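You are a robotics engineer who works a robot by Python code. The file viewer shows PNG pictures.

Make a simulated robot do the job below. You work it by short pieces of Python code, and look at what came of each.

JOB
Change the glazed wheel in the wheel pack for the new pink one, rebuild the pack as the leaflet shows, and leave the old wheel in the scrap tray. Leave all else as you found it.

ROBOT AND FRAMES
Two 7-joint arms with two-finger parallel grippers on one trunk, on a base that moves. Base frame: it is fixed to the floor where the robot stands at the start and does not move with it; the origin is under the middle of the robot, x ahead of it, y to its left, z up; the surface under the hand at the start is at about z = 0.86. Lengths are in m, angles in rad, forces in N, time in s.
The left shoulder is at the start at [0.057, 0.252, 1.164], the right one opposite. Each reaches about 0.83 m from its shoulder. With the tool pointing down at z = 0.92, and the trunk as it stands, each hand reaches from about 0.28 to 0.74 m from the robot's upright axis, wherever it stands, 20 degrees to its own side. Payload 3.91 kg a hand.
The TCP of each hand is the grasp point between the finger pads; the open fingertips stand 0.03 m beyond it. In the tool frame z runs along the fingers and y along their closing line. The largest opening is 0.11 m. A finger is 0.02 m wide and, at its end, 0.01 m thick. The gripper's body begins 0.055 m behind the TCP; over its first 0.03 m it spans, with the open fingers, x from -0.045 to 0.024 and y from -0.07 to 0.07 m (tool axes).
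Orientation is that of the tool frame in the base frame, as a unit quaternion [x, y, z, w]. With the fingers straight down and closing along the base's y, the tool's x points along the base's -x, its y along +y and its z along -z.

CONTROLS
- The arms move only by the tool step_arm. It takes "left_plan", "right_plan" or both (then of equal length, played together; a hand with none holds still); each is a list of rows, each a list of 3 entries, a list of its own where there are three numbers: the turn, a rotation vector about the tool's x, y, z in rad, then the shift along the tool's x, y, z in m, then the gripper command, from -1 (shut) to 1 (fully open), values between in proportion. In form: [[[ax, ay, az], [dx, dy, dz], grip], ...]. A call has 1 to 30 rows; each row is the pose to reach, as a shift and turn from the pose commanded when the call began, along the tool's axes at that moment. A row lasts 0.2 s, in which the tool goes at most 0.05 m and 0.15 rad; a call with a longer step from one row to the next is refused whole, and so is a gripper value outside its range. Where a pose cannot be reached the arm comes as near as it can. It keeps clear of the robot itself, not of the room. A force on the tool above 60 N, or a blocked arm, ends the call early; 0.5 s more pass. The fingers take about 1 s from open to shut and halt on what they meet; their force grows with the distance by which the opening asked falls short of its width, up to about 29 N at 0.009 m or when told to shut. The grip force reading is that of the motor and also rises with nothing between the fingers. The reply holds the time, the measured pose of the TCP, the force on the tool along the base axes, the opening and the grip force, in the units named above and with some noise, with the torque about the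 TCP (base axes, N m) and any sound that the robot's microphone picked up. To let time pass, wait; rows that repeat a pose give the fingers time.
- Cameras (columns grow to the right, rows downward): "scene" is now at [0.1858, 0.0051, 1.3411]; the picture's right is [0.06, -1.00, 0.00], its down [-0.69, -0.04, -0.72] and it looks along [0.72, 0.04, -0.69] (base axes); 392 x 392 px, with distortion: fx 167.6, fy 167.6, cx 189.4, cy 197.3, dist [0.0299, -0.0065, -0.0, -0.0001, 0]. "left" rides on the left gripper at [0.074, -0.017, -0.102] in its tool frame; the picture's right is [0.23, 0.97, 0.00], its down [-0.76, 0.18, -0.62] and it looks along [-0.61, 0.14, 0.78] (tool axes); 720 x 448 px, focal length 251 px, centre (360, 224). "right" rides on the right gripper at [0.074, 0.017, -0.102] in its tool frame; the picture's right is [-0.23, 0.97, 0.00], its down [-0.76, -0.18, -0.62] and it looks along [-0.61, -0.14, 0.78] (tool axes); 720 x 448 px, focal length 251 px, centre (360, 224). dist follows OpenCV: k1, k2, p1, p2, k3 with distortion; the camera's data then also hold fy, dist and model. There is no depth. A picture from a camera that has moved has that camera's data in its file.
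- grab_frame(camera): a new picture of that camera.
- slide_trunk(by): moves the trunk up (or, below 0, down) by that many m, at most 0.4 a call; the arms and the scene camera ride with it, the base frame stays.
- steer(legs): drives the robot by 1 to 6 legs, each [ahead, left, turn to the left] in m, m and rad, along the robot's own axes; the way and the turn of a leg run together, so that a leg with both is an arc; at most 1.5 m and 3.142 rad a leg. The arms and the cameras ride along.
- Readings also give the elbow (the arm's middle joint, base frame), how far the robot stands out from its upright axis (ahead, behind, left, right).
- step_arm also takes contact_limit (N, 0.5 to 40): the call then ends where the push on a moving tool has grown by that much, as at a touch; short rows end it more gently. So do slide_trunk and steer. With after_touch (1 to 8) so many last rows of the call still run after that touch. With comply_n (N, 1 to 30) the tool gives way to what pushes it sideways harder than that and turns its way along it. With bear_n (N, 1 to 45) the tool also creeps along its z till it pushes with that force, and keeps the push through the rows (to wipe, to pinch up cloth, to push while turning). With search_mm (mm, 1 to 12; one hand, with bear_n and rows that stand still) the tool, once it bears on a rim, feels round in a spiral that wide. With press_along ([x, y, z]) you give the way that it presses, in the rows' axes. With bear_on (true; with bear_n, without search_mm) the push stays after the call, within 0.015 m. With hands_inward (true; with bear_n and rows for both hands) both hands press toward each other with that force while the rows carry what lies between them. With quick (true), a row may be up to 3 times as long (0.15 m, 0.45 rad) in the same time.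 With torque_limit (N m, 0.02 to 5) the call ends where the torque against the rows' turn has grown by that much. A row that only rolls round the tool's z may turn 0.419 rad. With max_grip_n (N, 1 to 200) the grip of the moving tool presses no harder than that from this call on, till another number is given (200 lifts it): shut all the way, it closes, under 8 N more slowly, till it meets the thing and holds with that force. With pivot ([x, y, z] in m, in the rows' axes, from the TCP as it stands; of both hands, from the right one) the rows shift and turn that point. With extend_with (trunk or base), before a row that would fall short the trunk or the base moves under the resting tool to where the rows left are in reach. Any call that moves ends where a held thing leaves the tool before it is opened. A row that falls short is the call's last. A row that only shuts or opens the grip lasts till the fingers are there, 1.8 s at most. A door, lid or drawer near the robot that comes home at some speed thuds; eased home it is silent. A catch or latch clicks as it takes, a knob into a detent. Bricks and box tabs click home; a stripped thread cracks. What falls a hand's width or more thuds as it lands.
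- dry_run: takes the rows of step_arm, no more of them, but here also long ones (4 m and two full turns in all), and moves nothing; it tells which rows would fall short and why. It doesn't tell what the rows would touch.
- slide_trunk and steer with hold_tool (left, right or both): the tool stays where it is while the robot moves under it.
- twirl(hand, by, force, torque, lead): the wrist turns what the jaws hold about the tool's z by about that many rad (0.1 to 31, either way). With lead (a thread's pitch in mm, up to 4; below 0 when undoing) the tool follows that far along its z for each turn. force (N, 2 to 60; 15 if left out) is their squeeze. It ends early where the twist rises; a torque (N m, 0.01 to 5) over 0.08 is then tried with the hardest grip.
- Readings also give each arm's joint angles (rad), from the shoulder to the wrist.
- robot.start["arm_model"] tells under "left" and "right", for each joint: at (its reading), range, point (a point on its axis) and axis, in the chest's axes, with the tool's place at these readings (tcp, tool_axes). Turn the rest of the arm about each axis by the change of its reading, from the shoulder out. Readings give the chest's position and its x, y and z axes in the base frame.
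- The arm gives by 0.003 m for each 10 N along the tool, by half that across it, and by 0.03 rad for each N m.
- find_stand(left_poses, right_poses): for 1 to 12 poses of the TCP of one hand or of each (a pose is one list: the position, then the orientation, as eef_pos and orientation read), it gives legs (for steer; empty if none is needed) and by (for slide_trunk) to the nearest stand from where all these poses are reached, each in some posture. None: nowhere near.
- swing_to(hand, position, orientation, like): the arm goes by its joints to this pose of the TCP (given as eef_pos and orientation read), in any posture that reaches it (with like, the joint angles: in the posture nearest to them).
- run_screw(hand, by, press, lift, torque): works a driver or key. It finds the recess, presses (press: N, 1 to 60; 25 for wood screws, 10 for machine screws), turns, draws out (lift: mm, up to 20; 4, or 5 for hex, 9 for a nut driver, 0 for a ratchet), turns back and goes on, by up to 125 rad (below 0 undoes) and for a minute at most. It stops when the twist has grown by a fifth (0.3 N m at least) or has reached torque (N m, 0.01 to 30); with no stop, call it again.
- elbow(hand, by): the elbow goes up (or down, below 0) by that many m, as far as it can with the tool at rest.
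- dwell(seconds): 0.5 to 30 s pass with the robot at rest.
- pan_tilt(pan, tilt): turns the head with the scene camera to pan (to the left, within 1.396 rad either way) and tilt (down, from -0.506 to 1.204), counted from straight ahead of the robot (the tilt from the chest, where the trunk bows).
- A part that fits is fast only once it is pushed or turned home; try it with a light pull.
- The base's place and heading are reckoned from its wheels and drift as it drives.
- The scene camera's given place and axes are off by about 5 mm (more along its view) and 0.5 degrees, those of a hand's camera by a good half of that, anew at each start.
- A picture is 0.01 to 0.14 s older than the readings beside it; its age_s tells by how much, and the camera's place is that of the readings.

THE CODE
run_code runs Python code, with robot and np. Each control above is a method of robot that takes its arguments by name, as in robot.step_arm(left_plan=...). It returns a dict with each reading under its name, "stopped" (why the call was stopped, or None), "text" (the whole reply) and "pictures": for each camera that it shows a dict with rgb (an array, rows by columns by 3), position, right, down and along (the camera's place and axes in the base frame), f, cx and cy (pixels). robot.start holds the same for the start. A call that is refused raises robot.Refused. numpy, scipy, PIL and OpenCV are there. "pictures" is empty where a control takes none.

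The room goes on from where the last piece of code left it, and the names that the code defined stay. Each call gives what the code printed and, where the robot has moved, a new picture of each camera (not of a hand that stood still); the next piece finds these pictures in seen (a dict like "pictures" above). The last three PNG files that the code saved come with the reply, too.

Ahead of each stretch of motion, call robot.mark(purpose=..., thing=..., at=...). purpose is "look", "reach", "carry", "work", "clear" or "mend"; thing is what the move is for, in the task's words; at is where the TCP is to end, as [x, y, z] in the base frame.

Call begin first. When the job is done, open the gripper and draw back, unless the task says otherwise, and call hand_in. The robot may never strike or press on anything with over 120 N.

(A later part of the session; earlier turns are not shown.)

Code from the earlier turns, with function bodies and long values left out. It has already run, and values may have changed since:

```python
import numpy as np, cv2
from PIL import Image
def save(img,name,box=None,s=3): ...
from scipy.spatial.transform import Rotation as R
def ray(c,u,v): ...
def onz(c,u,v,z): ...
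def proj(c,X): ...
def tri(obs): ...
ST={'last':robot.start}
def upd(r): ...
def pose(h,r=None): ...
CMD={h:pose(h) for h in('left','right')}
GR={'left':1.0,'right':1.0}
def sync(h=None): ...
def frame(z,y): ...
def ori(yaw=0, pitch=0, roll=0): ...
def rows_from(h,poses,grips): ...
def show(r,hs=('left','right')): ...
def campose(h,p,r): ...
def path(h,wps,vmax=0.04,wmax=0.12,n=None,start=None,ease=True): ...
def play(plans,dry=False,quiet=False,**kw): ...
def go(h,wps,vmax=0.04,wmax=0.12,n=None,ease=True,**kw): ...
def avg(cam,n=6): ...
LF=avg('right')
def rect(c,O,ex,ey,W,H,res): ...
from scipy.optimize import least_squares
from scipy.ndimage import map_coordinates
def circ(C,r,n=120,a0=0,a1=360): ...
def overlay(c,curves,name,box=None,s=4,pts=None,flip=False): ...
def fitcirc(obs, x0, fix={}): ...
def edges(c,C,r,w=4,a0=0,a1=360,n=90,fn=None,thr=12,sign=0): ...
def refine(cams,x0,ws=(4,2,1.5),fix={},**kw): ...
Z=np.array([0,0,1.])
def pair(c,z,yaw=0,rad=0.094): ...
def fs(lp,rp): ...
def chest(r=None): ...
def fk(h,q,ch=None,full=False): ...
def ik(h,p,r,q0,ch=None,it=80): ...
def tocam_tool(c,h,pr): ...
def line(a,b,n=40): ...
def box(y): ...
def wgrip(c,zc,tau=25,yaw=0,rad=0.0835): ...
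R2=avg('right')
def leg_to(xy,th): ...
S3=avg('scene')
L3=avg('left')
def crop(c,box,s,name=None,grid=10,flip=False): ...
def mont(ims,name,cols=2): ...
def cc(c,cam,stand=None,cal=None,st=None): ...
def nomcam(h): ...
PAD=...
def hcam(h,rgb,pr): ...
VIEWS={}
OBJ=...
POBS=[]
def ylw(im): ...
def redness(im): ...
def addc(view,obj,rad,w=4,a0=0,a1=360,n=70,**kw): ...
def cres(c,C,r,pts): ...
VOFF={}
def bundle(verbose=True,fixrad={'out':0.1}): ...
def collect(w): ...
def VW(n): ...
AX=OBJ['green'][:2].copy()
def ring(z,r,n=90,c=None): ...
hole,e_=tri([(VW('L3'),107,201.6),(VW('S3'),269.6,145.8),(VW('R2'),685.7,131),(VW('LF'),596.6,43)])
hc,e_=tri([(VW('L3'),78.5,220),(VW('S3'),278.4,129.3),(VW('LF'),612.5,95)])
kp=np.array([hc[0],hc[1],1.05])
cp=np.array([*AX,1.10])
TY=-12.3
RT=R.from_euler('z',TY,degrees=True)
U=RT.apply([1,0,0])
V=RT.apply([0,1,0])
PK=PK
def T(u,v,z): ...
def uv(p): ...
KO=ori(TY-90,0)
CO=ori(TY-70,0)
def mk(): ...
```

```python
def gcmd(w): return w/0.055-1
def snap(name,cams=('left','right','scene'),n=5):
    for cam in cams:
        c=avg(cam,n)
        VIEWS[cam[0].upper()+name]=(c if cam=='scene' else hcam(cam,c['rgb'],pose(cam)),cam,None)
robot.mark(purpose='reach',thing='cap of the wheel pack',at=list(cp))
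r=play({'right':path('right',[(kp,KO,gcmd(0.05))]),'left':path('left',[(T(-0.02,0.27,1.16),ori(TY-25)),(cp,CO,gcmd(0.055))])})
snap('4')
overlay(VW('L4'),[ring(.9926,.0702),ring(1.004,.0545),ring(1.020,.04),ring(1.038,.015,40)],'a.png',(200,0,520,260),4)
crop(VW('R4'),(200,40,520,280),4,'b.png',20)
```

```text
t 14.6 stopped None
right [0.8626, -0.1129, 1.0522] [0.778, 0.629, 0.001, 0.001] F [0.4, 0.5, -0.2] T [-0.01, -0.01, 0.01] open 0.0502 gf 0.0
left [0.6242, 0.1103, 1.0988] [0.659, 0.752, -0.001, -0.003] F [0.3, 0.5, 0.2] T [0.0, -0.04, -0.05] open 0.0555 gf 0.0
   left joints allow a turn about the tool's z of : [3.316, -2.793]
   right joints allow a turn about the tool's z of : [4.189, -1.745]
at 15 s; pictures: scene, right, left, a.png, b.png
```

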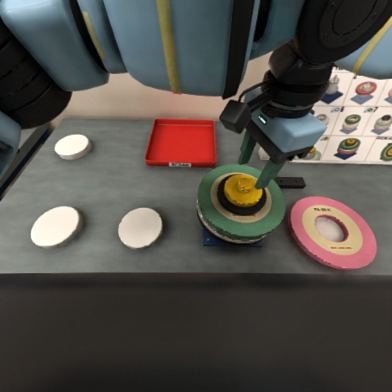

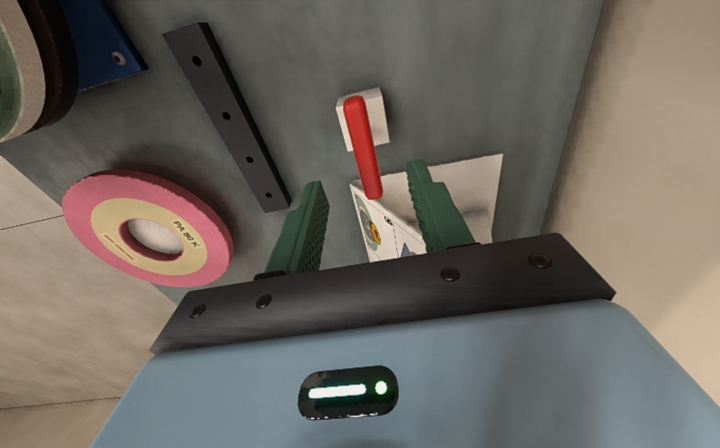

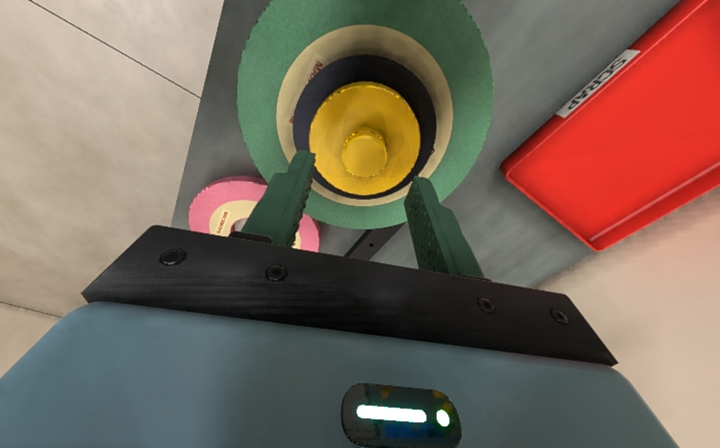

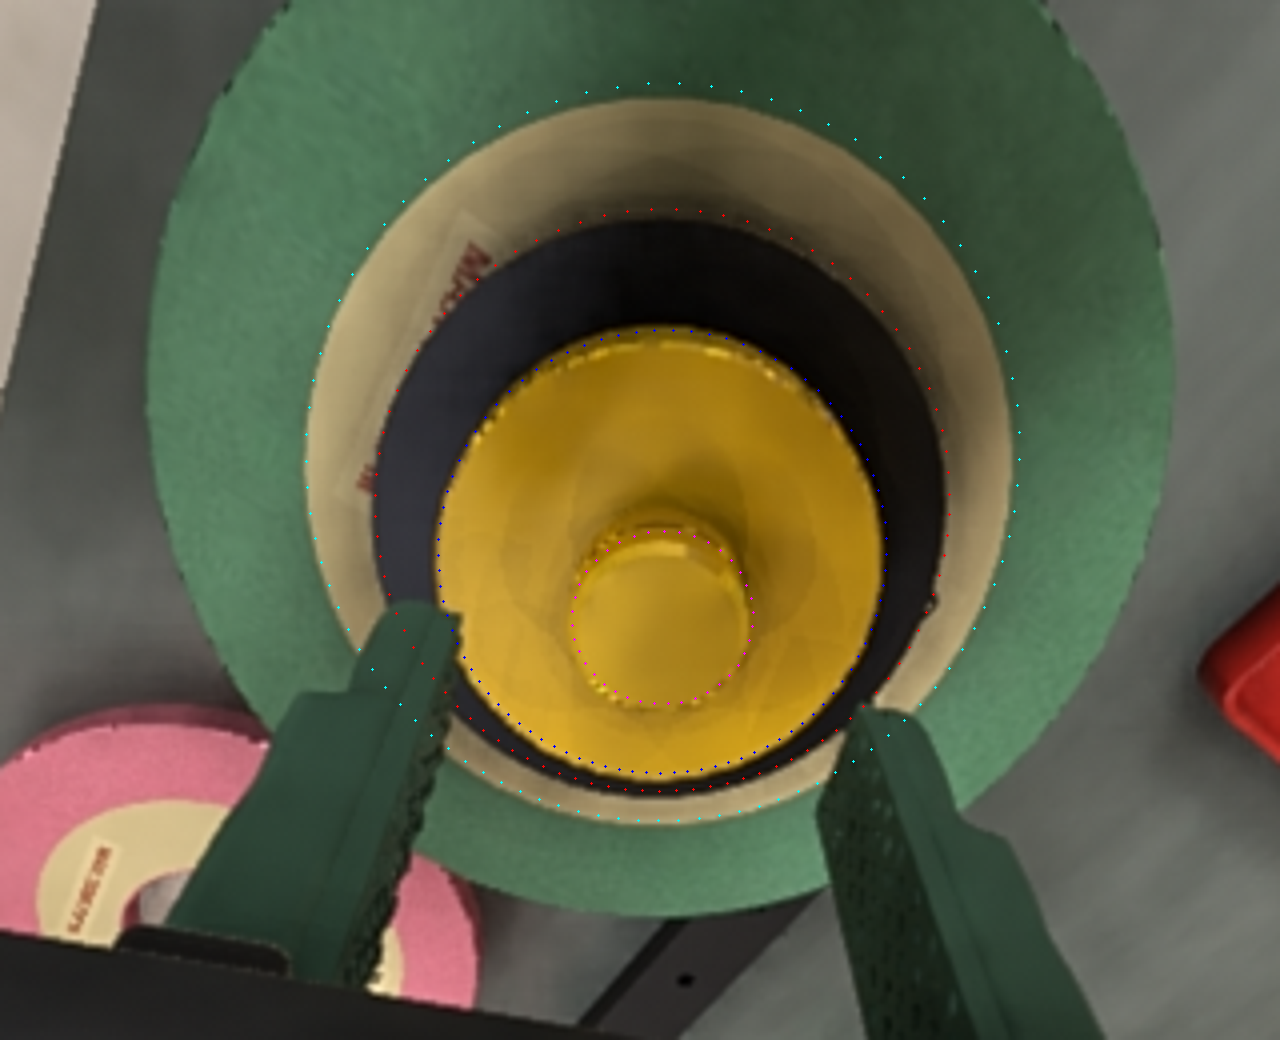

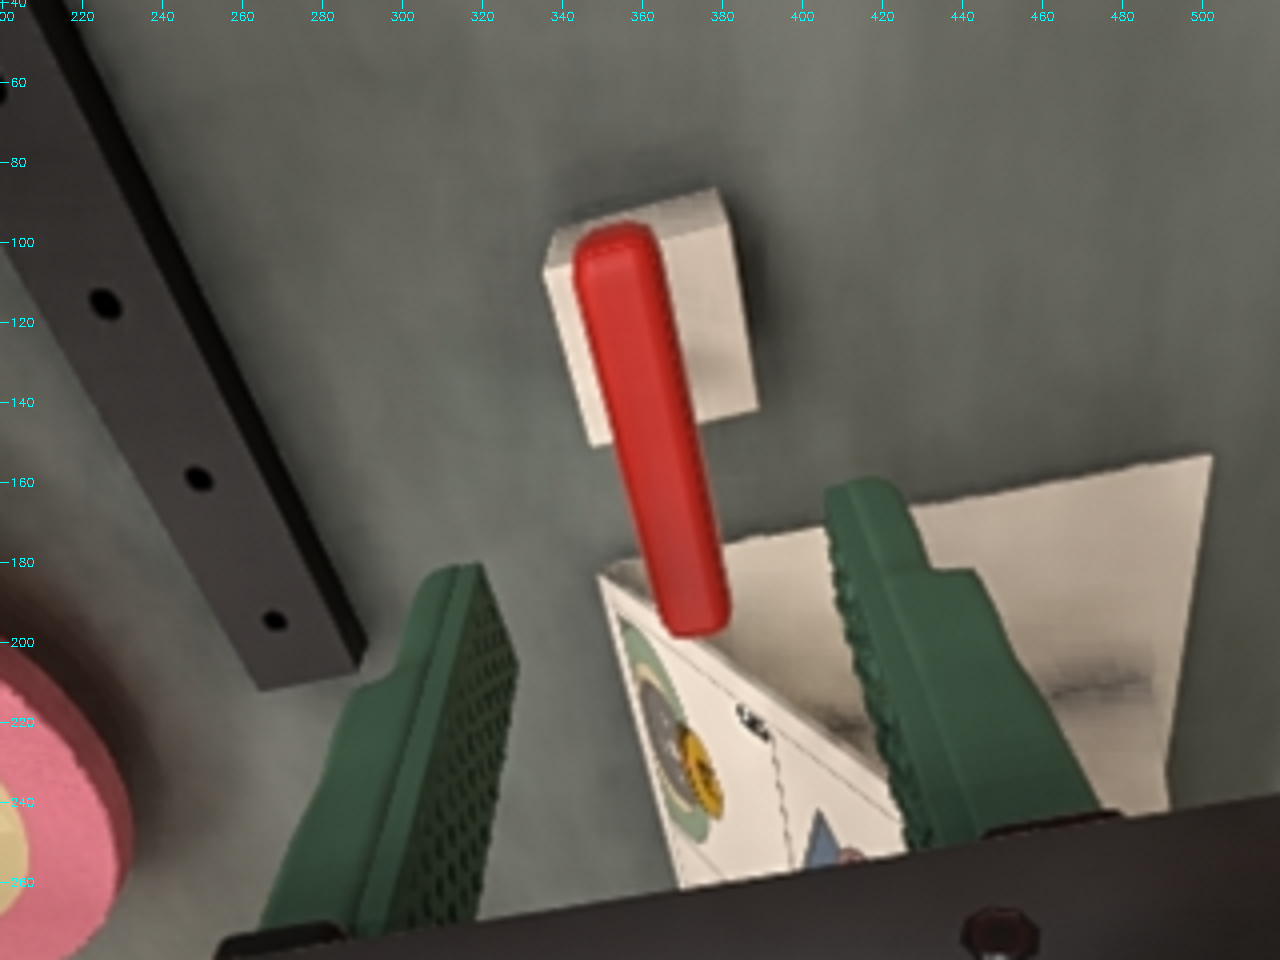

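```python
for h,n in(('left','L4'),('right','R4')): print(h,seen[h]['position']-VIEWS[n][0]['position'],seen[h]['along']-VIEWS[n][0]['along'])
print(seen['scene']['position']-S3['position'],seen['scene']['along']-S3['along'])
def blob(view,u,v,w=5,dark=True):
    g=VIEWS[view][0]['rgb'].astype(float).mean(2);u0,v0=int(round(u)),int(round(v));s=g[v0-w:v0+w+1,u0-w:u0+w+1]
    bg=np.median(np.r_[s[0],s[-1],s[:,0],s[:,-1]]);d=(bg-s) if dark else (s-bg);d=np.clip(d-0.35*d.max(),0,0.3*d.max())
    yy,xx=np.mgrid[-w:w+1,-w:w+1];return np.array([u0+(d*xx).sum()/d.sum(),v0+(d*yy).sum()/d.sum()])
POBS.clear()
RH={'R3':[(449.8,50.3),(422.7,88.7),(399.5,121.2),(379.6,149.1)],'R2':[None,(681.5,16.5),(630.3,54.3),(586.3,86.6)],'R4':[(196.5,61),(225.8,115.5),(249.3,159.2),(268.3,194.7)],'L3':[None,None,None,(52.8,127.5)],'L4':[None,(371,244.5),None,None]}
for i in range(4): OBJ['h%d'%i]=np.array([0.7337+0.01065*(1-i),-0.0497+0.0488*(1-i),0.8757])
print([proj(VW('L4'),OBJ['h%d'%i]).round(1) for i in range(4)])
for v,l in RH.items():
    for i,q in enumerate(l):
        if q and v!='L4': POBS.append((v,'h%d'%i,blob(v,*q,6 if v!='L3' else 4)))
def collect2(w):
    collect(w)
    addc('L4','green','lab',w,fn=lambda im:im[...,0],sign=-1)
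    addc('L4','green','out',w,-160,-60,n=30,fn=lambda im:im[...,1]-im[...,0],sign=-1)
    addc('R4','pink','lab',w,fn=lambda im:im[...,1],sign=-1)
    addc('S4','pink','lab',w,fn=lambda im:im[...,1],sign=-1)
    addc('S4','green','lab',w,130,260,fn=lambda im:im[...,0],sign=-1)
PAD['right']+= [([.01,-.0251,.03],(319.8,180.2)),([-.01,-.0251,.03],(329.2,205.5)),([.01,.0251,.03],(405.5,162))]
PAD['left']+= [([.01,-.02775,.03],(314.8,153)),([.01,.02775,.03],(414.8,175.8)),([-.01,.02775,.03],(403.5,203))]
for w in(5,2):
    collect2(w);bundle(w==2)
print(VOFF['L4'],VOFF['R4'])
```

```text
left [-0.0004 -0.0005  0.0017] [ 0.002   0.0013 -0.0004]
right [-0.0016 -0.0006 -0.0013] [ 0.0004 -0.0002 -0.    ]
[-0.0014  0.      0.0028] [0.0001 0.0002 0.0001]
[array([[408.9, 204.8]]), array([[389.1, 225.9]]), array([[371.6, 244.4]]), array([[356.1, 260.9]])]
R0 pink lab 70 0.09 | S1 pink lab 70 0.05 | S2 pink lab 70 0.05 | R3 pink lab 70 0.06 | S3 pink lab 70 0.06 | L0 pink lab 70 0.06 | R2 pink lab 54 0.08 | R0 pink out 40 0.07 | S2 pink out 40 0.08 | R3 pink out 40 0.1 | S3 pink out 40 0.07 | R2 pink out 35 0.23 | L3 green lab 70 0.25 | S3 green lab 70 0.07 | S2 green lab 70 0.06 | L0 green lab 70 0.05 | R0 green lab 70 0.06 | L3 green out 70 0.15 | R0 p1 puck 40 0.19 | L0 p1 puck 40 0.15 | S2 p1 puck 40 0.09 | L3 p1 puck 40 0.12 | S3 p1 puck 40 0.11 | S2 p2 puck 40 0.18 | L3 p2 puck 40 0.1 | S3 p2 puck 40 0.1 | L4 green lab 63 0.11 | L4 green out 23 0.33 | R4 pink lab 70 0.08 | S4 pink lab 70 0.05 | S4 green lab 70 0.05 | R3 h0 [ 0.1 -0.1] | R3 h1 [-0.1 -0.3] | R3 h2 [-0.1 -0.1] | R3 h3 [-0.1 -0.1] | R2 h1 [0.1 0.2] | R2 h2 [0.1 0.1] | R2 h3 [0.  0.2] | R4 h0 [0.  0.1] | R4 h1 [0.1 0.1] | R4 h2 [ 0. -0.] | R4 h3 [-0.1 -0.2] | L3 h3 [-0.1 -0. ] | 
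pad left [ 0.5 -0.   0.5  0.9  0.3 -0.5 -0.7  0.8  1.2 -0.3 -0.7 -1.  -1.3  0.5]

pad right [-0.6 -0.2  0.2  1.1  0.3 -0.8  0.2  1.1  0.2 -0.8  0.9  1.  -1.  -0.8]
{'left': array([-0.0015,  0.0025,  0.0068,  0.0026, -0.0009, -0.0071]), 'right': array([-0.0025,  0.0011, -0.0007,  0.0063, -0.0034,  0.0006]), 'scene': array([ 0.0037,  0.0011,  0.0062,  0.0035, -0.0005, -0.0024])} {0: array([-0.0047, -0.0051,  0.0002])}
{'green': array([0.6252, 0.1115, 0.9919]), 'h0': array([ 0.7439, -0.0009,  0.8758]), 'h1': array([ 0.7331, -0.0501,  0.8755]), 'h2': array([ 0.7226, -0.0991,  0.8755]), 'h3': array([ 0.712 , -0.1479,  0.8752]), 'p1': array([0.6451, 0.3697, 0.8793]), 'p2': array([0.6953, 0.6007, 0.8785]), 'pink': array([ 0.5365, -0.1305,  0.8988])} {'out': 0.1, 'lab': np.float64(0.07024925882663532), 'puck': np.float64(0.060219218293422944)}
[ 0.0001 -0.0001 -0.0004  0.0007  0.0004  0.0001] [ 0.0001 -0.0002  0.0002  0.0008  0.0013  0.0009]
at 15 s; pictures: none, as the robot has not moved
```

```python
AX=OBJ['green'][:2].copy()
_play=play
def play(plans,dry=False,quiet=False,**kw):
    r=_play(plans,dry,quiet,**kw)
    if not dry: sync()
    return r
def hold(h,g,n=1): return ([CMD[h]]*n,[g]*n)
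def cat(*pl): return (sum([list(p[0]) for p in pl],[]),sum([list(p[1]) for p in pl],[]))
def then_grip(pl,g,n=1): return (pl[0]+[pl[0][-1]]*n,pl[1]+[g]*n)
sync()
tp=T(0,0,1.0535)
robot.mark(purpose='reach',thing='cap of the wheel pack',at=list(tp))
r=play({'left':then_grip(path('left',[(tp,CO,gcmd(0.042))],vmax=0.02),-1)})
print(r['text'])
```

```text
t 16.5 stopped None
left [0.6233, 0.1127, 1.054] [0.657, 0.753, 0.001, 0.0] F [-1.5, 0.8, -0.2] T [0.05, 0.4, 0.03] open 0.0293 gf 29.1
   left joints allow a turn about the tool's z of : [3.316, -2.793]
t: 16.5
left_eef_pos: [0.6233, 0.1127, 1.054]
left_orientation: [0.657, 0.753, 0.001, 0.0]
left_force: [-1.5, 0.8, -0.2]
left_torque: [0.05, 0.4, 0.03]
left_opening: 0.0293
left_finger_force: 29.1
left_joint angles: [2.19, -0.106, -1.546, 1.501, 1.772, -1.588, 0.372]
left_elbow: [0.6657, 0.4191, 1.2338]
right_eef_pos: [0.8622, -0.1129, 1.0525]
right_orientation: [0.778, 0.629, 0.001, 0.001]
right_force: [0.0, -0.2, 0.9]
right_torque: [0.03, -0.01, 0.03]
right_opening: 0.0502
right_finger_force: 0.1
right_joint angles: [2.142, 0.417, -1.67, 0.724, -1.45, 1.651, -1.25]
right_elbow: [0.555, -0.1189, 1.2097]
left joints allow a turn about the tool's z of: [3.316, -2.793]
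trunk travel left (down, up): [-0.424, 0.09]
robot x, y, heading: [0.2635, 0.3098, -0.197]
stands out: [0.726, 0.28, 0.312, 0.424]
chest position: [0.2972, 0.2998, 1.1743]
chest axes: [[0.8975, -0.1771, -0.4039], [0.1936, 0.9811, 0.0001], [0.3963, -0.0783, 0.9148]]
head pan, tilt: [0.002, 0.998]
at 17 s; pictures: scene, left
```

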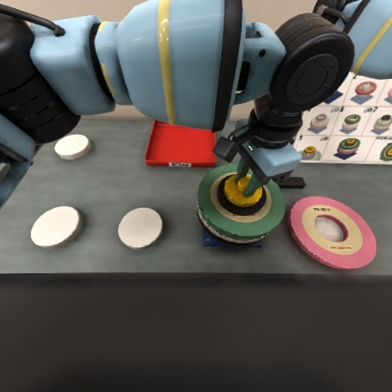

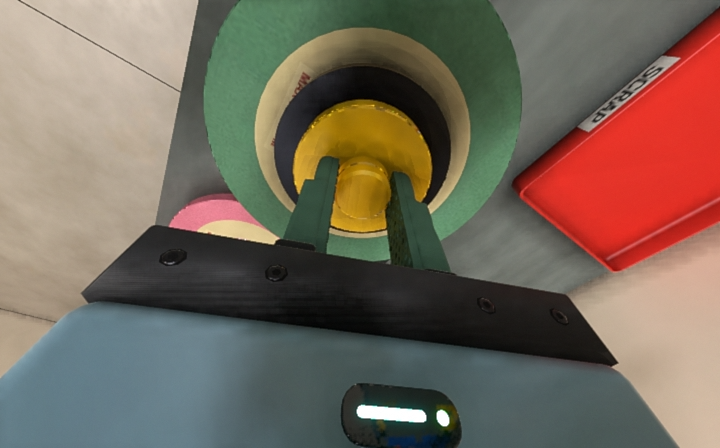

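```python
p0=pose('left')[0]
robot.mark(purpose='work',thing='cap of the wheel pack',at=list(p0+[0,0,.012]))
r=go('left',[(p0+[0,0,.012],)],n=6,ease=False,contact_limit=8)
print(r['text'][:600])
```

```text
t 17.8 stopped stopped in row 4 (left hand): the force on the tool changed by as much as was asked; the commanded pose now lies on the row's line, as far along as the tool got
left [0.6253, 0.1136, 1.0552] [0.657, 0.753, 0.001, 0.0] F [-2.1, 0.8, 2.6] T [0.01, 0.02, 0.02] open 0.029 gf 28.8
   left joints allow a turn about the tool's z of : [3.316, -2.793]
   heard : pop
   stopped in row 4 (left hand) : the force on the tool changed by as much as was asked; the commanded pose now lies on the row's line, as far along as the tool got
t: 17.8
left_eef_pos: [0.6253, 0.1136, 1.0552]
left_orientation: [0.657, 0.753, 0.001, 0.0]
left_force: [-2.1, 0.8, 2.6]
left_torque: [0.01, 0.02, 0.02]
left_opening: 0.029
left_finger_force: 28.8
left_joint angles: [2.224, -0.106, -1.557, 1.496, 1.799, -1.58, 0.367]
left_elbow: [0.6671, 0.4159, 1.2364]
right_eef_pos: [0.8612, -0.1111, 1.0476]
right_orientation: [0.778, 0.629, 0.001, 0.001]
right_force: [0.5, -0.2, 0.1]
right_torque: [0.0, -0.02, -0.01]
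right_opening: 0.0502
right_finger_force: 0.2
right_joint angles: [2.154, 0.426, -1.669, 0.744, -1.45, 1.653, -1.239]
right_elbow: [0.5536, -0
at 18 s; pictures: scene
```

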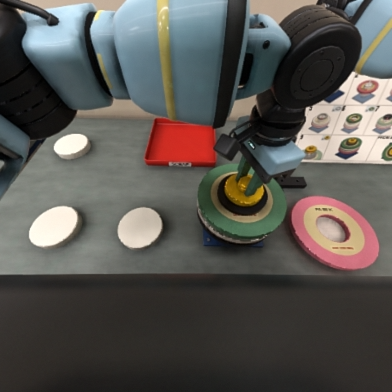

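```python
p0=pose('left')[0]
robot.mark(purpose='carry',thing='cap of the wheel pack',at=list(T(0.14,0.50,0.912)))
r=go('left',[(T(0,0,1.098),CO)],vmax=0.015,contact_limit=15)
```

```text
t 19.9 stopped None
left [0.6256, 0.1103, 1.097] [0.657, 0.754, 0.002, 0.003] F [0.6, -0.6, 0.2] T [0.01, 0.0, 0.03] open 0.029 gf 29.1
   left joints allow a turn about the tool's z of : [3.316, -2.793]
at 20 s; pictures: scene, left
```

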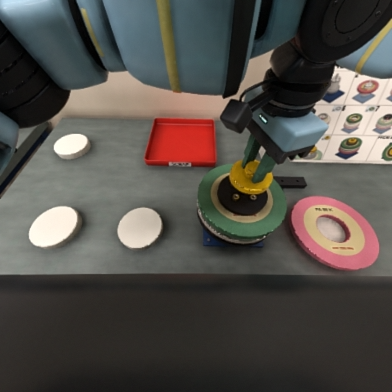

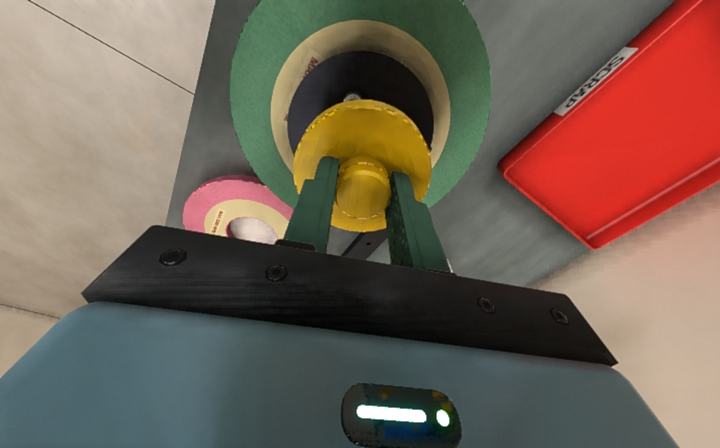

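```python
CAPP=T(0.14,0.50,0.0)
r=go('left',[(T(0.04,0.17,1.09),),(T(0.135,0.48,0.98),),(CAPP+[0,0,0.918],CO)],vmax=0.045)
r=go('left',[(CAPP+[0,0,0.905],CO)],n=4,ease=False,contact_limit=3)
snap('5',('scene',));crop(VIEWS['S5'][0],(205,160,280,230),12,'a.png')
```

```text
t 23.6 stopped None
left [0.8687, 0.5706, 0.9171] [0.658, 0.753, -0.002, 0.001] F [0.2, 0.3, -0.4] T [-0.03, 0.0, -0.01] open 0.029 gf 29.7
   left joints allow a turn about the tool's z of : [2.269, -3.665]
t 25.2 stopped stopped in row 4 (left hand): the force on the tool changed by as much as was asked; the commanded pose now lies on the row's line, as far along as the tool got
left [0.8689, 0.5691, 0.9048] [0.658, 0.753, -0.002, 0.001] F [-0.2, -0.5, -0.2] T [0.03, -0.02, -0.01] open 0.029 gf 28.7
   left joints allow a turn about the tool's z of : [2.269, -3.665]
   stopped in row 4 (left hand) : the force on the tool changed by as much as was asked; the commanded pose now lies on the row's line, as far along as the tool got
at 25 s; pictures: scene, left, a.png
```

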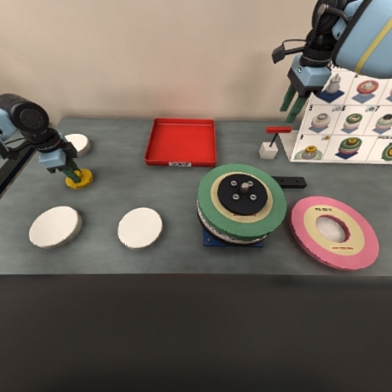

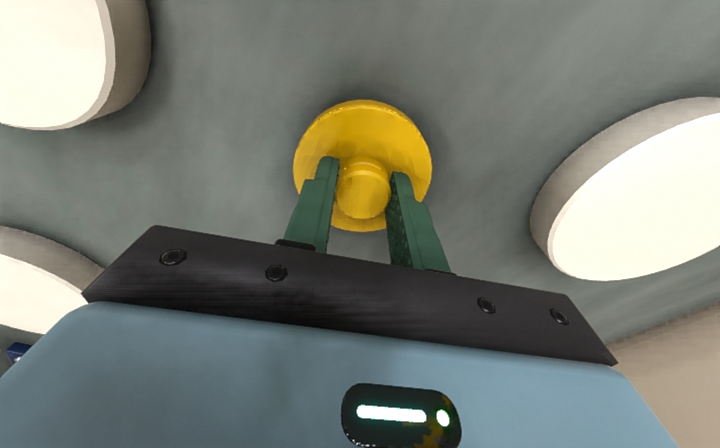

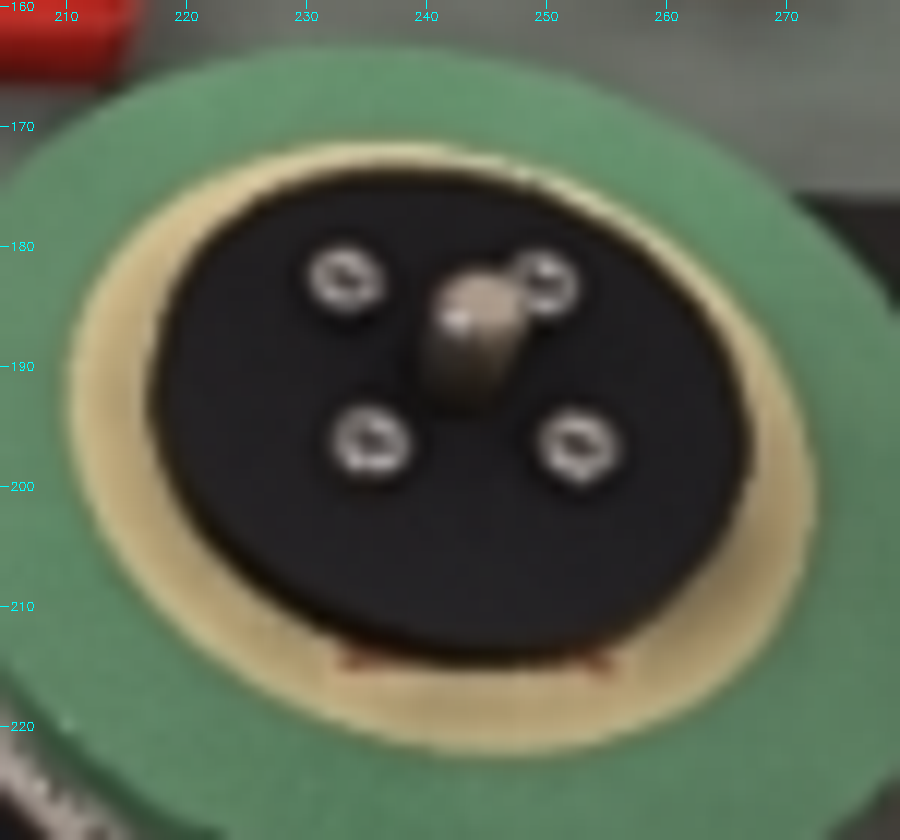

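```python
CAPTCP=pose('left')
from scipy.spatial import ConvexHull
def contour_pts(view,box,fn,thr):
    from skimage import measure
def subcontour(view,box,fn,thr=None):
    im=VIEWS[view][0]['rgb'].astype(np.float32)[box[1]:box[3],box[0]:box[2]];g=fn(im).astype(np.float32);s=8
    G=cv2.resize(g,None,fx=s,fy=s,interpolation=cv2.INTER_LINEAR)
    if thr is None: thr=(np.percentile(g,97)+np.percentile(g,20))/2
    cs,_=cv2.findContours((G>thr).astype(np.uint8),cv2.RETR_EXTERNAL,cv2.CHAIN_APPROX_NONE);c=max(cs,key=cv2.contourArea)[:,0,:]
    return (c+0.5)/s-0.5+np.array(box[:2])
red=lambda im:(im[...,0]-im[...,1])/(im[...,0]+im[...,1]+20)
HC={'R4':subcontour('R4',(335,88,390,205),red,0.28),'L3':subcontour('L3',(50,206,110,232),red,0.28),'S5':subcontour('S5',(262,122,294,137),red,0.28)}
dirs=np.array([[np.cos(a),np.sin(a)] for a in np.linspace(0,2*np.pi,24,endpoint=False)])
sph=R.random(150,random_state=1).apply([0,0,1])
def handle_pts(x):
    c=x[:3];Rh=R.from_euler('z',x[3]);rr=0.004;hs=np.array([x[4],x[5],x[6]])-rr
    cor=np.array([[a,b,d] for a in(-1,1) for b in(-1,1) for d in(-1,1)])*hs
    return c+Rh.apply((cor[:,None]+rr*sph[None]).reshape(-1,3))
def f(x):
    return np.concatenate([((proj(VW(v),handle_pts(x))@dirs.T).max(0)-(p@dirs.T).max(0))*(1 if v=='R4' else 0.5) for v,p in HC.items()])
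s=least_squares(f,[0.862,-0.1127,0.971,np.radians(TY),0.007,0.04,0.007],x_scale=[.001]*3+[.02]+[.001]*3);print(s.x,np.degrees(s.x[3]),np.abs(s.fun).mean());KH=s.x.copy()
blk=[onz(VW('R4'),u,v,0.901) for u,v in[(335.3,107),(347.5,151.3),(389.5,141.8),(381.3,95.5)]];print(np.array(blk),np.mean(blk,0))
for u,v in[(233.3,182.6),(249.5,183.2),(235.3,196.3),(252.6,196.6)]:
    p=onz(VW('S5'),u,v,1.010);print(p,uv(p))
```

```text
[ 0.863  -0.1147  0.9675 -0.2105  0.0072  0.0396  0.0082] -12.061182315711438 0.19604715904460115
[[ 0.8464 -0.0877  0.901 ]
 [ 0.837  -0.1313  0.901 ]
 [ 0.8805 -0.1408  0.901 ]
 [ 0.8893 -0.0972  0.901 ]] [ 0.8633 -0.1143  0.901 ]
[0.6486 0.1252 1.01  ] [0.0199 0.0183]
[0.6398 0.0895 1.01  ] [ 0.019  -0.0184]
[0.6118 0.1333 1.01  ] [-0.0178  0.0185]
[0.6039 0.0969 1.01  ] [-0.0177 -0.0188]
at 25 s; pictures: none, as the robot has not moved
```

```python
def tilt_ori(h,tau,yaw=0):
    s=1 if h=='left' else -1;t=np.radians(tau);Ry=R.from_euler('z',yaw,degrees=True)
    return frame(-s*Ry.apply(V)*np.sin(t)-Z*np.cos(t),Ry.apply(U))
KEYP=np.array([0.8631,-0.1145,0.950]);KO=ori(-12.1-90)
LOBS=(T(0.0,0.175,1.06),tilt_ori('left',36))
pl=pose('left')[0]
def mk():
    GRl=GR['left'];GR['left']=gcmd(0.05)
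    L=cat(hold('left',gcmd(0.05)),path('left',[(pl+[0,0,0.05],CO,gcmd(0.06)),(T(0.06,0.35,1.04),None,0.6),(*LOBS,1)]));GR['left']=GRl
    return L
L=mk();play({'left':L},dry=True)
robot.mark(purpose='clear',thing='cap of the wheel pack',at=list(LOBS[0]))
r=play({'left':(L[0][:1],L[1][:1])},quiet=True)
robot.mark(purpose='reach',thing='hex key',at=list(KEYP))
r=play({'left':path('left',[(pl+[0,0,0.05],CO,gcmd(0.06)),(T(0.06,0.35,1.04),None,0.6),(*LOBS,1)]),'right':path('right',[(KEYP+[0,0,0.05],KO),(KEYP,KO,gcmd(0.034))],vmax=0.012)})
snap('6')
overlay(VW('R6'),[handle_pts(KH)[::3]],'a.png',(250,100,500,300),5)
crop(VIEWS['L6'][0],(260,120,460,280),6,'b.png')
```

```text
every row is in reach
t 29.2 stopped None
left [0.6596, 0.282, 1.0579] [0.743, 0.596, -0.239, 0.188] F [0.4, -0.4, -0.1] T [0.01, -0.01, 0.02] open 0.1087 gf 0.0
right [0.8646, -0.1141, 0.9504] [0.778, 0.628, 0.0, 0.002] F [0.7, -0.4, 0.7] T [0.04, -0.03, -0.01] open 0.0341 gf 0.1
   left joints allow a turn about the tool's z of : [2.793, -4.014]
   right joints allow a turn about the tool's z of : [4.189, -1.745]
at 29 s; pictures: scene, right, left, a.png, b.png
```

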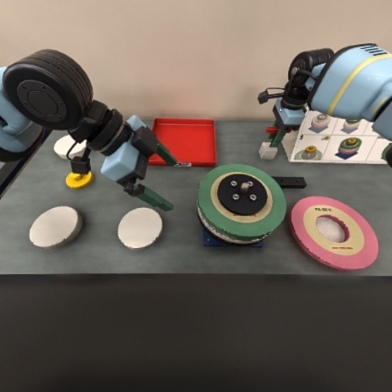

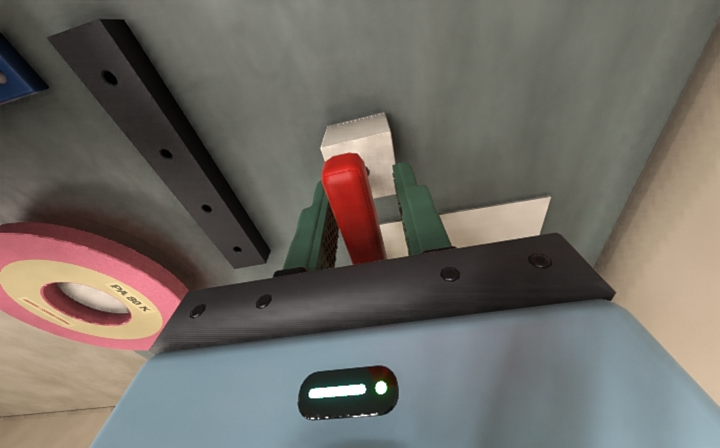

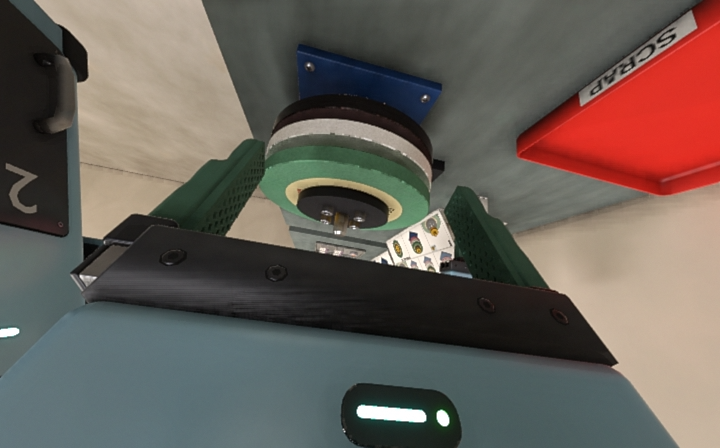

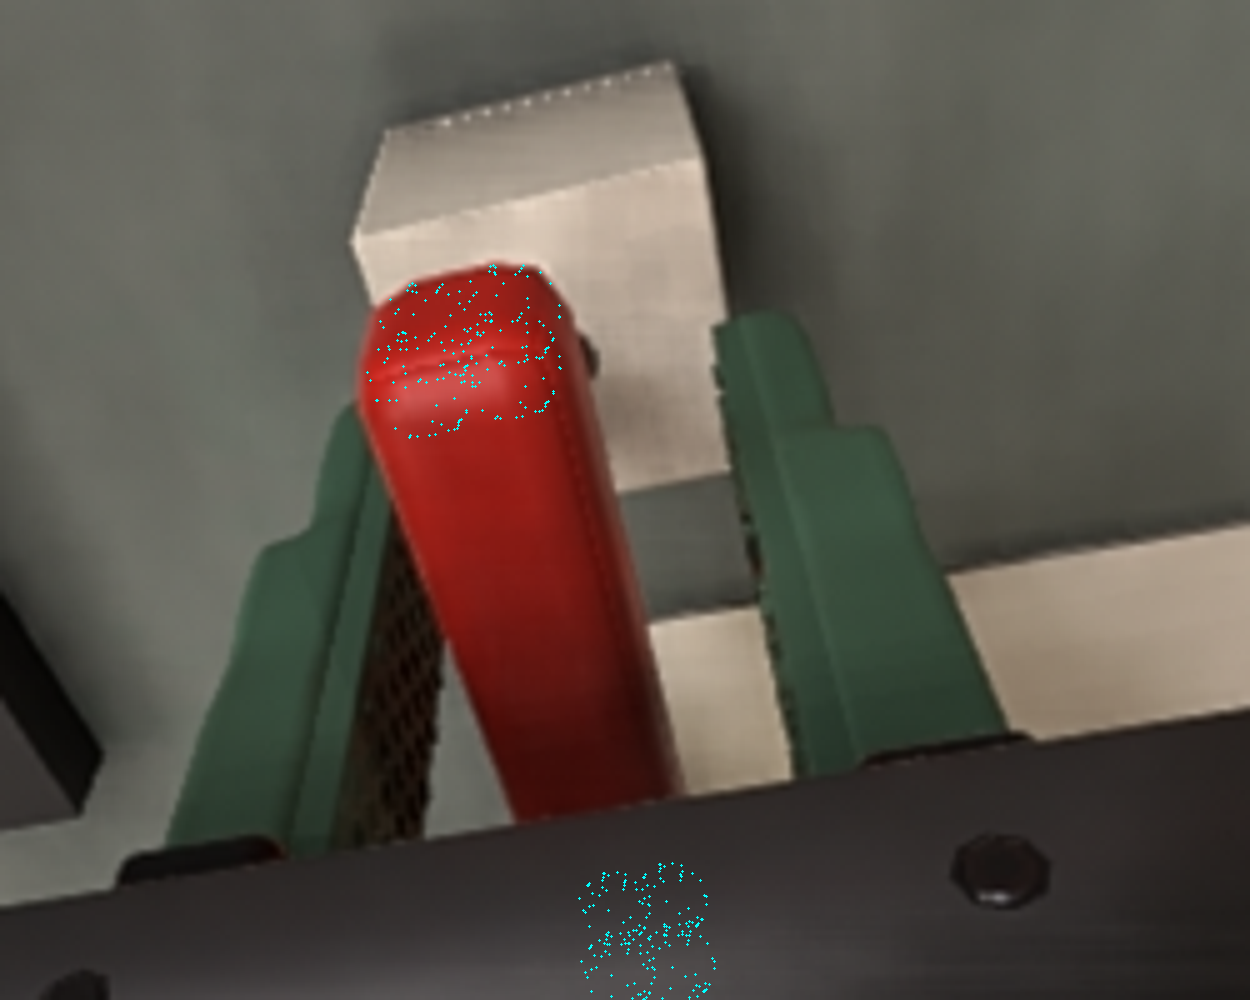

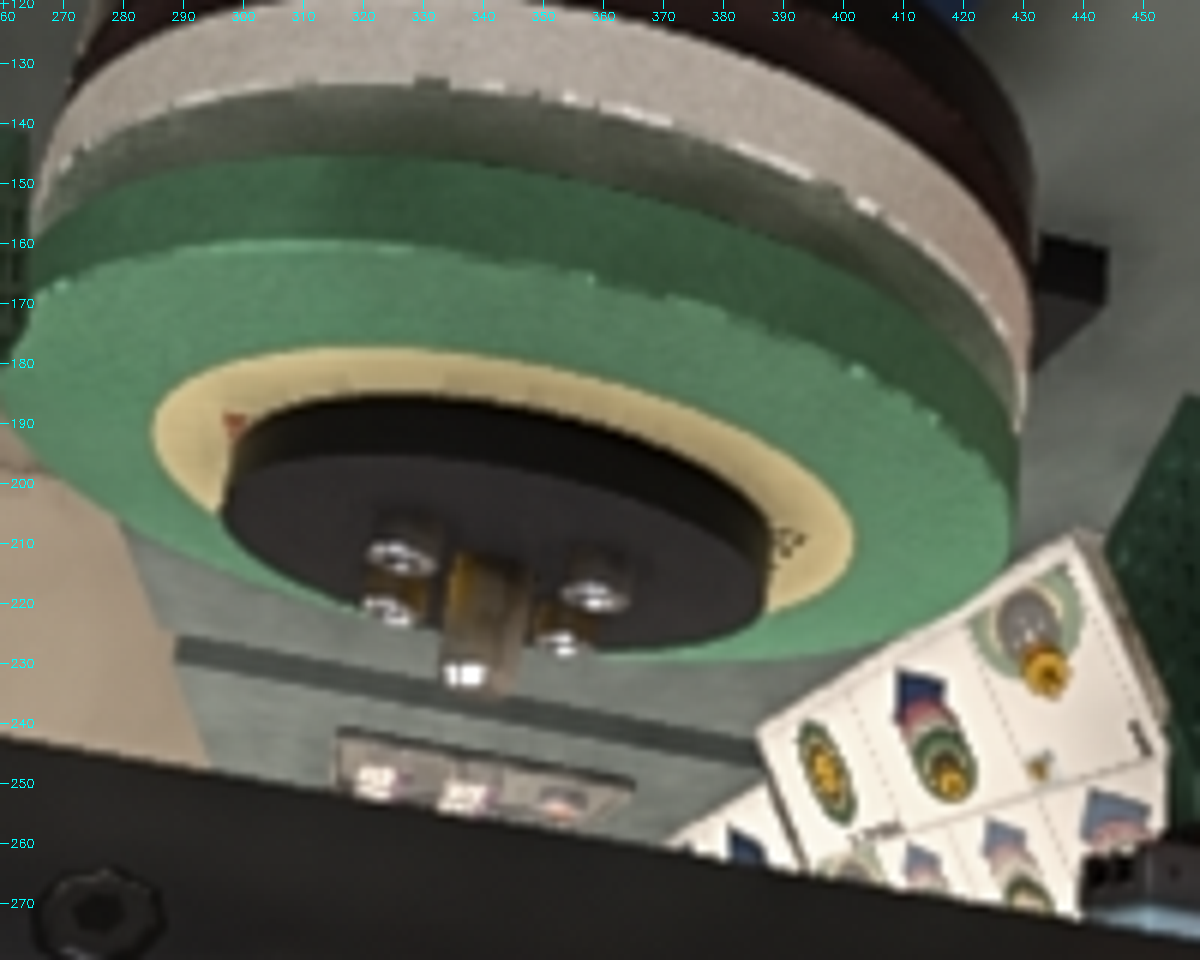

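```python
r=play({'right':([(KEYP,KO),(KEYP,KO)],[gcmd(0.026),-1])})
KEYHOME=pose('right')
c=VW('L6')
overlay(c,[ring(.9919,.0702,120),ring(1.0035,.0545,120),ring(1.024,.008,30)]+[ring(1.0115,.0065,20,T(a*.0184,b*.0184,0)) for a in(-1,1) for b in(-1,1)],'a.png',(280,160,410,245),10)
# vertical profile on the near rim
def zprof(view,ang,r,z0,z1):
    zs=np.arange(z0,z1,0.00025);d=np.cos(np.radians(ang))*U+np.sin(np.radians(ang))*V
    X=T(0,0,0)+r*d+zs[:,None]*Z;q=proj(VW(view),X);im=VIEWS[view][0]['rgb'].astype(float)
    return np.stack([map_coordinates(im[...,k],[q[:,1],q[:,0]],order=1) for k in range(3)],1),zs
pr=np.array([zprof('L6',a,0.1,0.90,1.0)[0] for a in np.arange(60,120,0.25)]).transpose(1,0,2)[::-1]
im=cv2.resize(np.clip(255*(pr/255)**0.6,0,255).astype(np.uint8),None,fx=2.5,fy=2.5)
for z in np.arange(0.9,1.0,0.005):
    y=int((1.0-z)/0.00025*2.5);cv2.line(im,(0,y),(25,y),(0,255,255),1);cv2.putText(im,'%.3f'%z,(28,y+4),0,0.45,(0,255,255),1)
Image.fromarray(im).save('b.png')
```

```text
t 30.1 stopped None
right [0.8607, -0.1164, 0.9494] [0.778, 0.628, -0.001, -0.001] F [0.1, -0.2, 0.0] T [0.0, -0.01, 0.02] open 0.0152 gf 28.9
   right joints allow a turn about the tool's z of : [4.189, -1.745]
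at 30 s; pictures: scene, right, a.png, b.png
```

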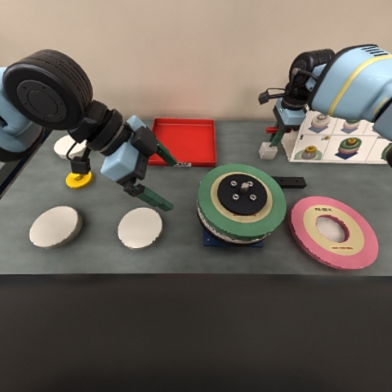

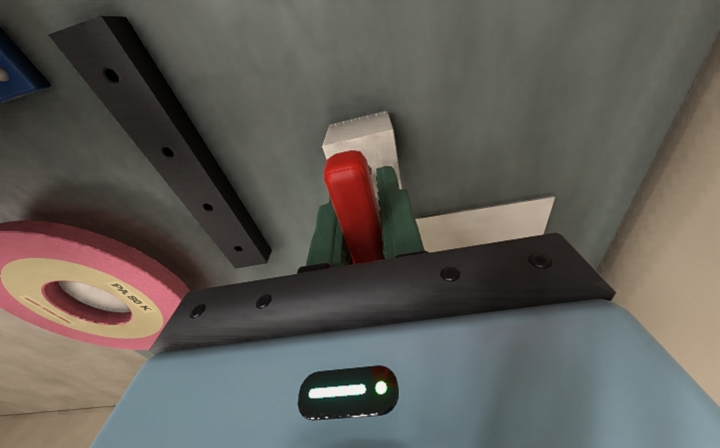

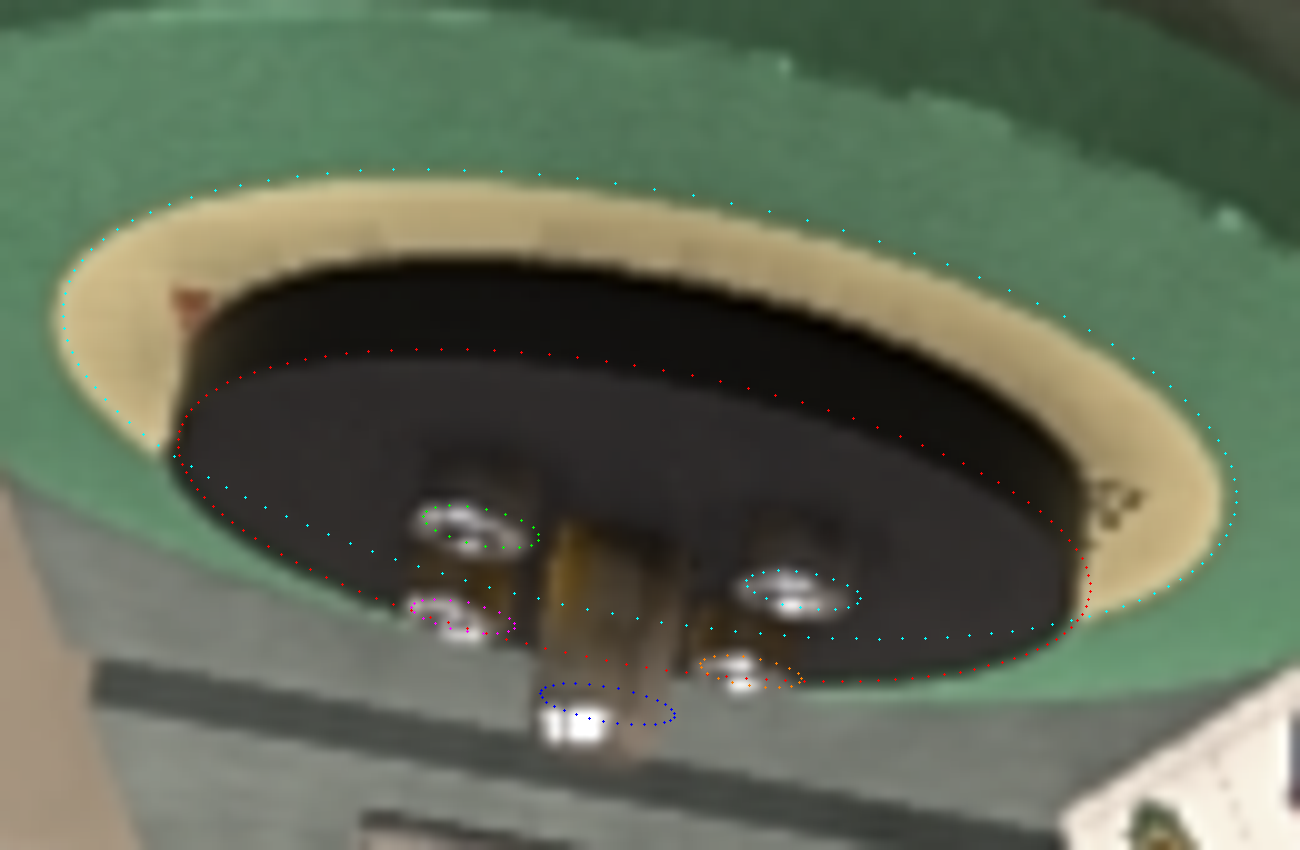

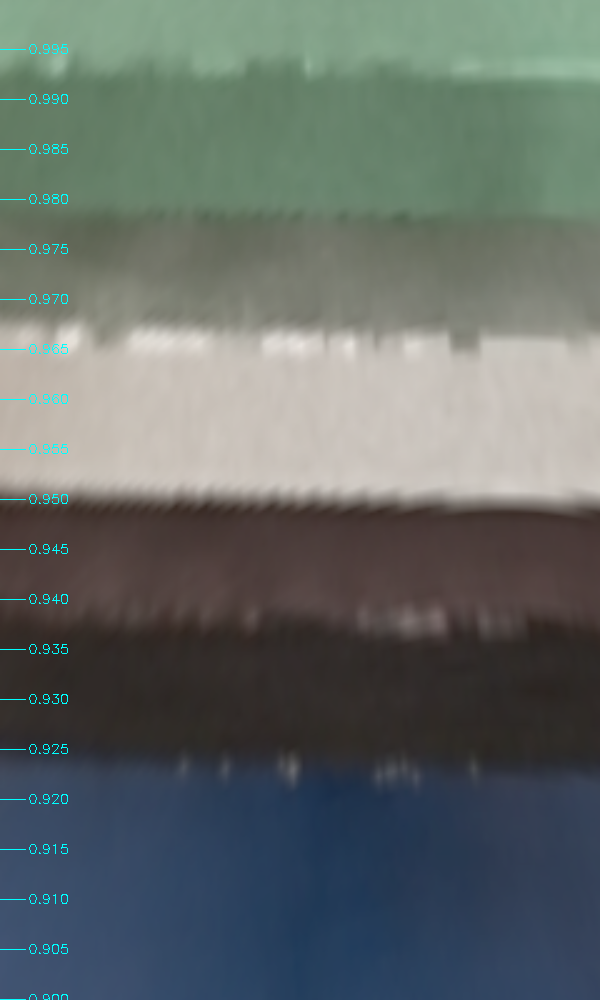

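```python
RAW={}
def snap(name,cams=('left','right','scene'),n=5):
    for cam in cams:
        c=avg(cam,n);k=cam[0].upper()+name;RAW[k]=(c,pose(cam) if cam!='scene' else None,ST['last'].get(cam+'_joint angles'),chest())
        VIEWS[k]=(c if cam=='scene' else hcam(cam,c['rgb'],pose(cam)),cam,None)
snap('7',('right','left'))
H=np.array([OBJ['h%d'%i] for i in range(4)])
for v in('R6','R7'):
    c=VW(v);q=proj(c,H);obs=np.array([blob(v,*a,10) for a in q]);print(v,(obs-q).round(1).tolist(),obs.round(1).tolist())
c=RAW['R7'][0];c2=cc(dict(c,cx=359.5,cy=223.5),'right');print('given',(obs-proj(c2,H)).round(1).tolist(),c['position']-VIEWS['R7'][0]['position'],c['along']-VIEWS['R7'][0]['along'])
print(fk('right',ST['last']['right_joint angles'])[0],pose('right')[0])
print(pose('left')[0],fk('left',ST['last']['left_joint angles'])[0],RAW['L7'][0]['position']-VIEWS['L7'][0]['position'])
```

```text
R6 [[-0.1, -0.5], [-0.3, -0.2], [-0.2, 0.1], [-0.1, 0.3]] [[109.0, 77.2], [165.6, 153.2], [206.4, 208.0], [236.9, 248.8]]
R7 [[0.4, 4.3], [-0.3, 3.0], [-0.9, 2.3], [-0.9, 2.0]] [[110.8, 75.0], [167.3, 151.7], [207.5, 206.8], [238.0, 247.9]]
given [[-1.4, 2.5], [-1.6, 1.7], [-2.0, 1.3], [-1.9, 1.0]] [-0.0001  0.0004 -0.0002] [-0.0016  0.0023 -0.0012]
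[ 0.8605 -0.1153  0.9476] [ 0.8607 -0.1164  0.9494]
[0.6596 0.2822 1.0577] [0.6589 0.2819 1.0582] [ 0.0011 -0.0011  0.001 ]
at 30 s; pictures: none, as the robot has not moved
```

```python
LOG=[]
def upd(r):
    ST['last']=r;LOG.append({k:v for k,v in r.items() if k!='pictures'});return r
upd(ST['last'])
def chest_dn(r=None):
    r=r or ST['last'];A=np.array(r['chest axes']);x,y,h=r['robot x, y, heading'];h=np.arctan2(-A[1,0],A[1,1])*-1*-1 if False else np.arctan2(-A[1,0],A[1,1])
    pt=np.arctan2(-A[0,2],A[2,2]);Rz=R.from_euler('z',h)
    loc=np.array([0.038+0.55*(pt-0.4202),0,1.1722-0.5*(pt-0.4202)])
    return np.array([x,y,0])+Rz.apply(loc),(Rz*R.from_euler('y',pt)).as_matrix()
def fkp(h,r=None):
    r=r or ST['last'];p,M=fk(h,r[h+'_joint angles'],chest_dn(r));return p,R.from_matrix(M)
print(chest_dn()[0],chest()[0],ST['last']['chest axes'],ST['last']['robot x, y, heading'])
p,q=fkp('right');print(p,q.as_quat(),pose('right')[0])
c=cc(hcam('right',VIEWS['R7'][0]['rgb'],(p,q)),'right');print((obs-proj(c,H)).round(1).tolist())
print(fkp('left')[0],fkp('left')[1].as_quat(),pose('left')[0],pose('left')[1].as_quat(),LOBS[0],LOBS[1].as_quat())
```

```text
[0.3018 0.3023 1.1713] [0.2987 0.2998 1.1702] [[0.8951, -0.1766, -0.4095], [0.1936, 0.9811, 0.0], [0.4018, -0.0793, 0.9123]] [0.2636, 0.3098, -0.197]
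[ 0.8635 -0.1128  0.9487] [ 0.778   0.6282 -0.0008 -0.0024] [ 0.8607 -0.1164  0.9494]
[[-2.4, -4.2], [-1.8, -3.1], [-1.6, -2.3], [-1.2, -1.8]]
[0.662  0.2843 1.0594] [ 0.7416  0.5975 -0.2389  0.1895] [0.6596 0.2822 1.0577] [ 0.7419  0.5969 -0.239   0.19  ] [0.6625 0.2825 1.06  ] [ 0.7407  0.5966 -0.2407  0.1938]
at 30 s; pictures: none, as the robot has not moved
```

```python
CH=[(np.array([0.2994,0.3004,1.1718]),[[0.8953,-0.1767,-0.4089],[0.1935,0.9811,-0.0002],[0.4012,-0.079,0.9126]]),(np.array([0.2972,0.2998,1.1743]),[[0.8975,-0.1771,-0.4039],[0.1936,0.9811,0.0001],[0.3963,-0.0783,0.9148]])]
def chloc(A):
    A=np.array(A);h=np.arctan2(-A[1,0],A[1,1]);pt=np.arctan2(-A[0,2],A[2,2]);Rz=R.from_euler('z',h)
    return Rz.apply([0.038+0.55*(pt-0.4202),0,1.1722-0.5*(pt-0.4202)]),(Rz*R.from_euler('y',pt)).as_matrix()
def upd(r):
    ST['last']=r;LOG.append({k:v for k,v in r.items() if k!='pictures'})
    if 'chest position' in r:
        p=np.array(r['chest position'])
        if not CH or np.linalg.norm(p-CH[-1][0])>1e-5: CH.append((p,r['chest axes']))
    return r
upd(ST['last'])
def chest_dn(r=None):
    r=r or ST['last'];b=np.mean([p-chloc(A)[0] for p,A in CH],0);l,M=chloc(r['chest axes']);return b+l,M
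def sync(h=None):
    for k in ([h] if h else ['left','right']): CMD[k]=fkp(k)
sync();print(CMD['right'][0]);KEYHOME=fkp('right')
SCR={k:T(a*.0184,b*.0184,1.0115) for k,(a,b) in dict(A=(1,-1),B=(-1,1),C=(1,1),D=(-1,-1)).items()}
hov=SCR['A']*[1,1,0]+[0,0,1.122]
robot.mark(purpose='carry',thing='hex key',at=list(hov))
p0=CMD['right'][0]
r=go('right',[(p0+[0,0,0.035],),(p0+[0,0,0.07],),(T(0.19,-0.13,1.11),),(T(0.06,-0.045,1.13),),(hov,KO)],vmax=0.035)
print(fkp('right')[0],hov)
def snap(name,cams=('left','right','scene'),n=5):
    for cam in cams:
        c=avg(cam,n);k=cam[0].upper()+name;RAW[k]=(c,LOG[-1])
        VIEWS[k]=(c if cam=='scene' else hcam(cam,c['rgb'],fkp(cam)),cam,None)
snap('8')
def axis(h,z0=0.0,z1=0.09,n=19):
    p,q=fkp(h);return p+q.apply(np.array([[0,0,z] for z in np.linspace(z0,z1,n)]))
heads=[ring(1.0115,.0065,20,SCR[k]) for k in 'ABCD']
overlay(VW('R8'),[axis('right')]+heads,'a.png',(300,70,440,200),9)
overlay(VW('L8'),[axis('right')]+heads,'b.png',(300,190,400,270),12)
overlay(VW('S8'),[axis('right')]+heads,'c.png',(215,140,285,210),14)
```

```text
[ 0.8614 -0.1153  0.9483]
t 33.4 stopped None
right [0.6393, 0.0885, 1.1235] [0.778, 0.628, 0.0, -0.001] F [0.5, 0.1, 0.1] T [-0.04, -0.01, -0.03] open 0.0152 gf 28.7
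   right joints allow a turn about the tool's z of : [3.491, -2.793]
[0.6391 0.0882 1.1222] [0.6392 0.0896 1.122 ]
at 33 s; pictures: scene, right, a.png, b.png, c.png
```

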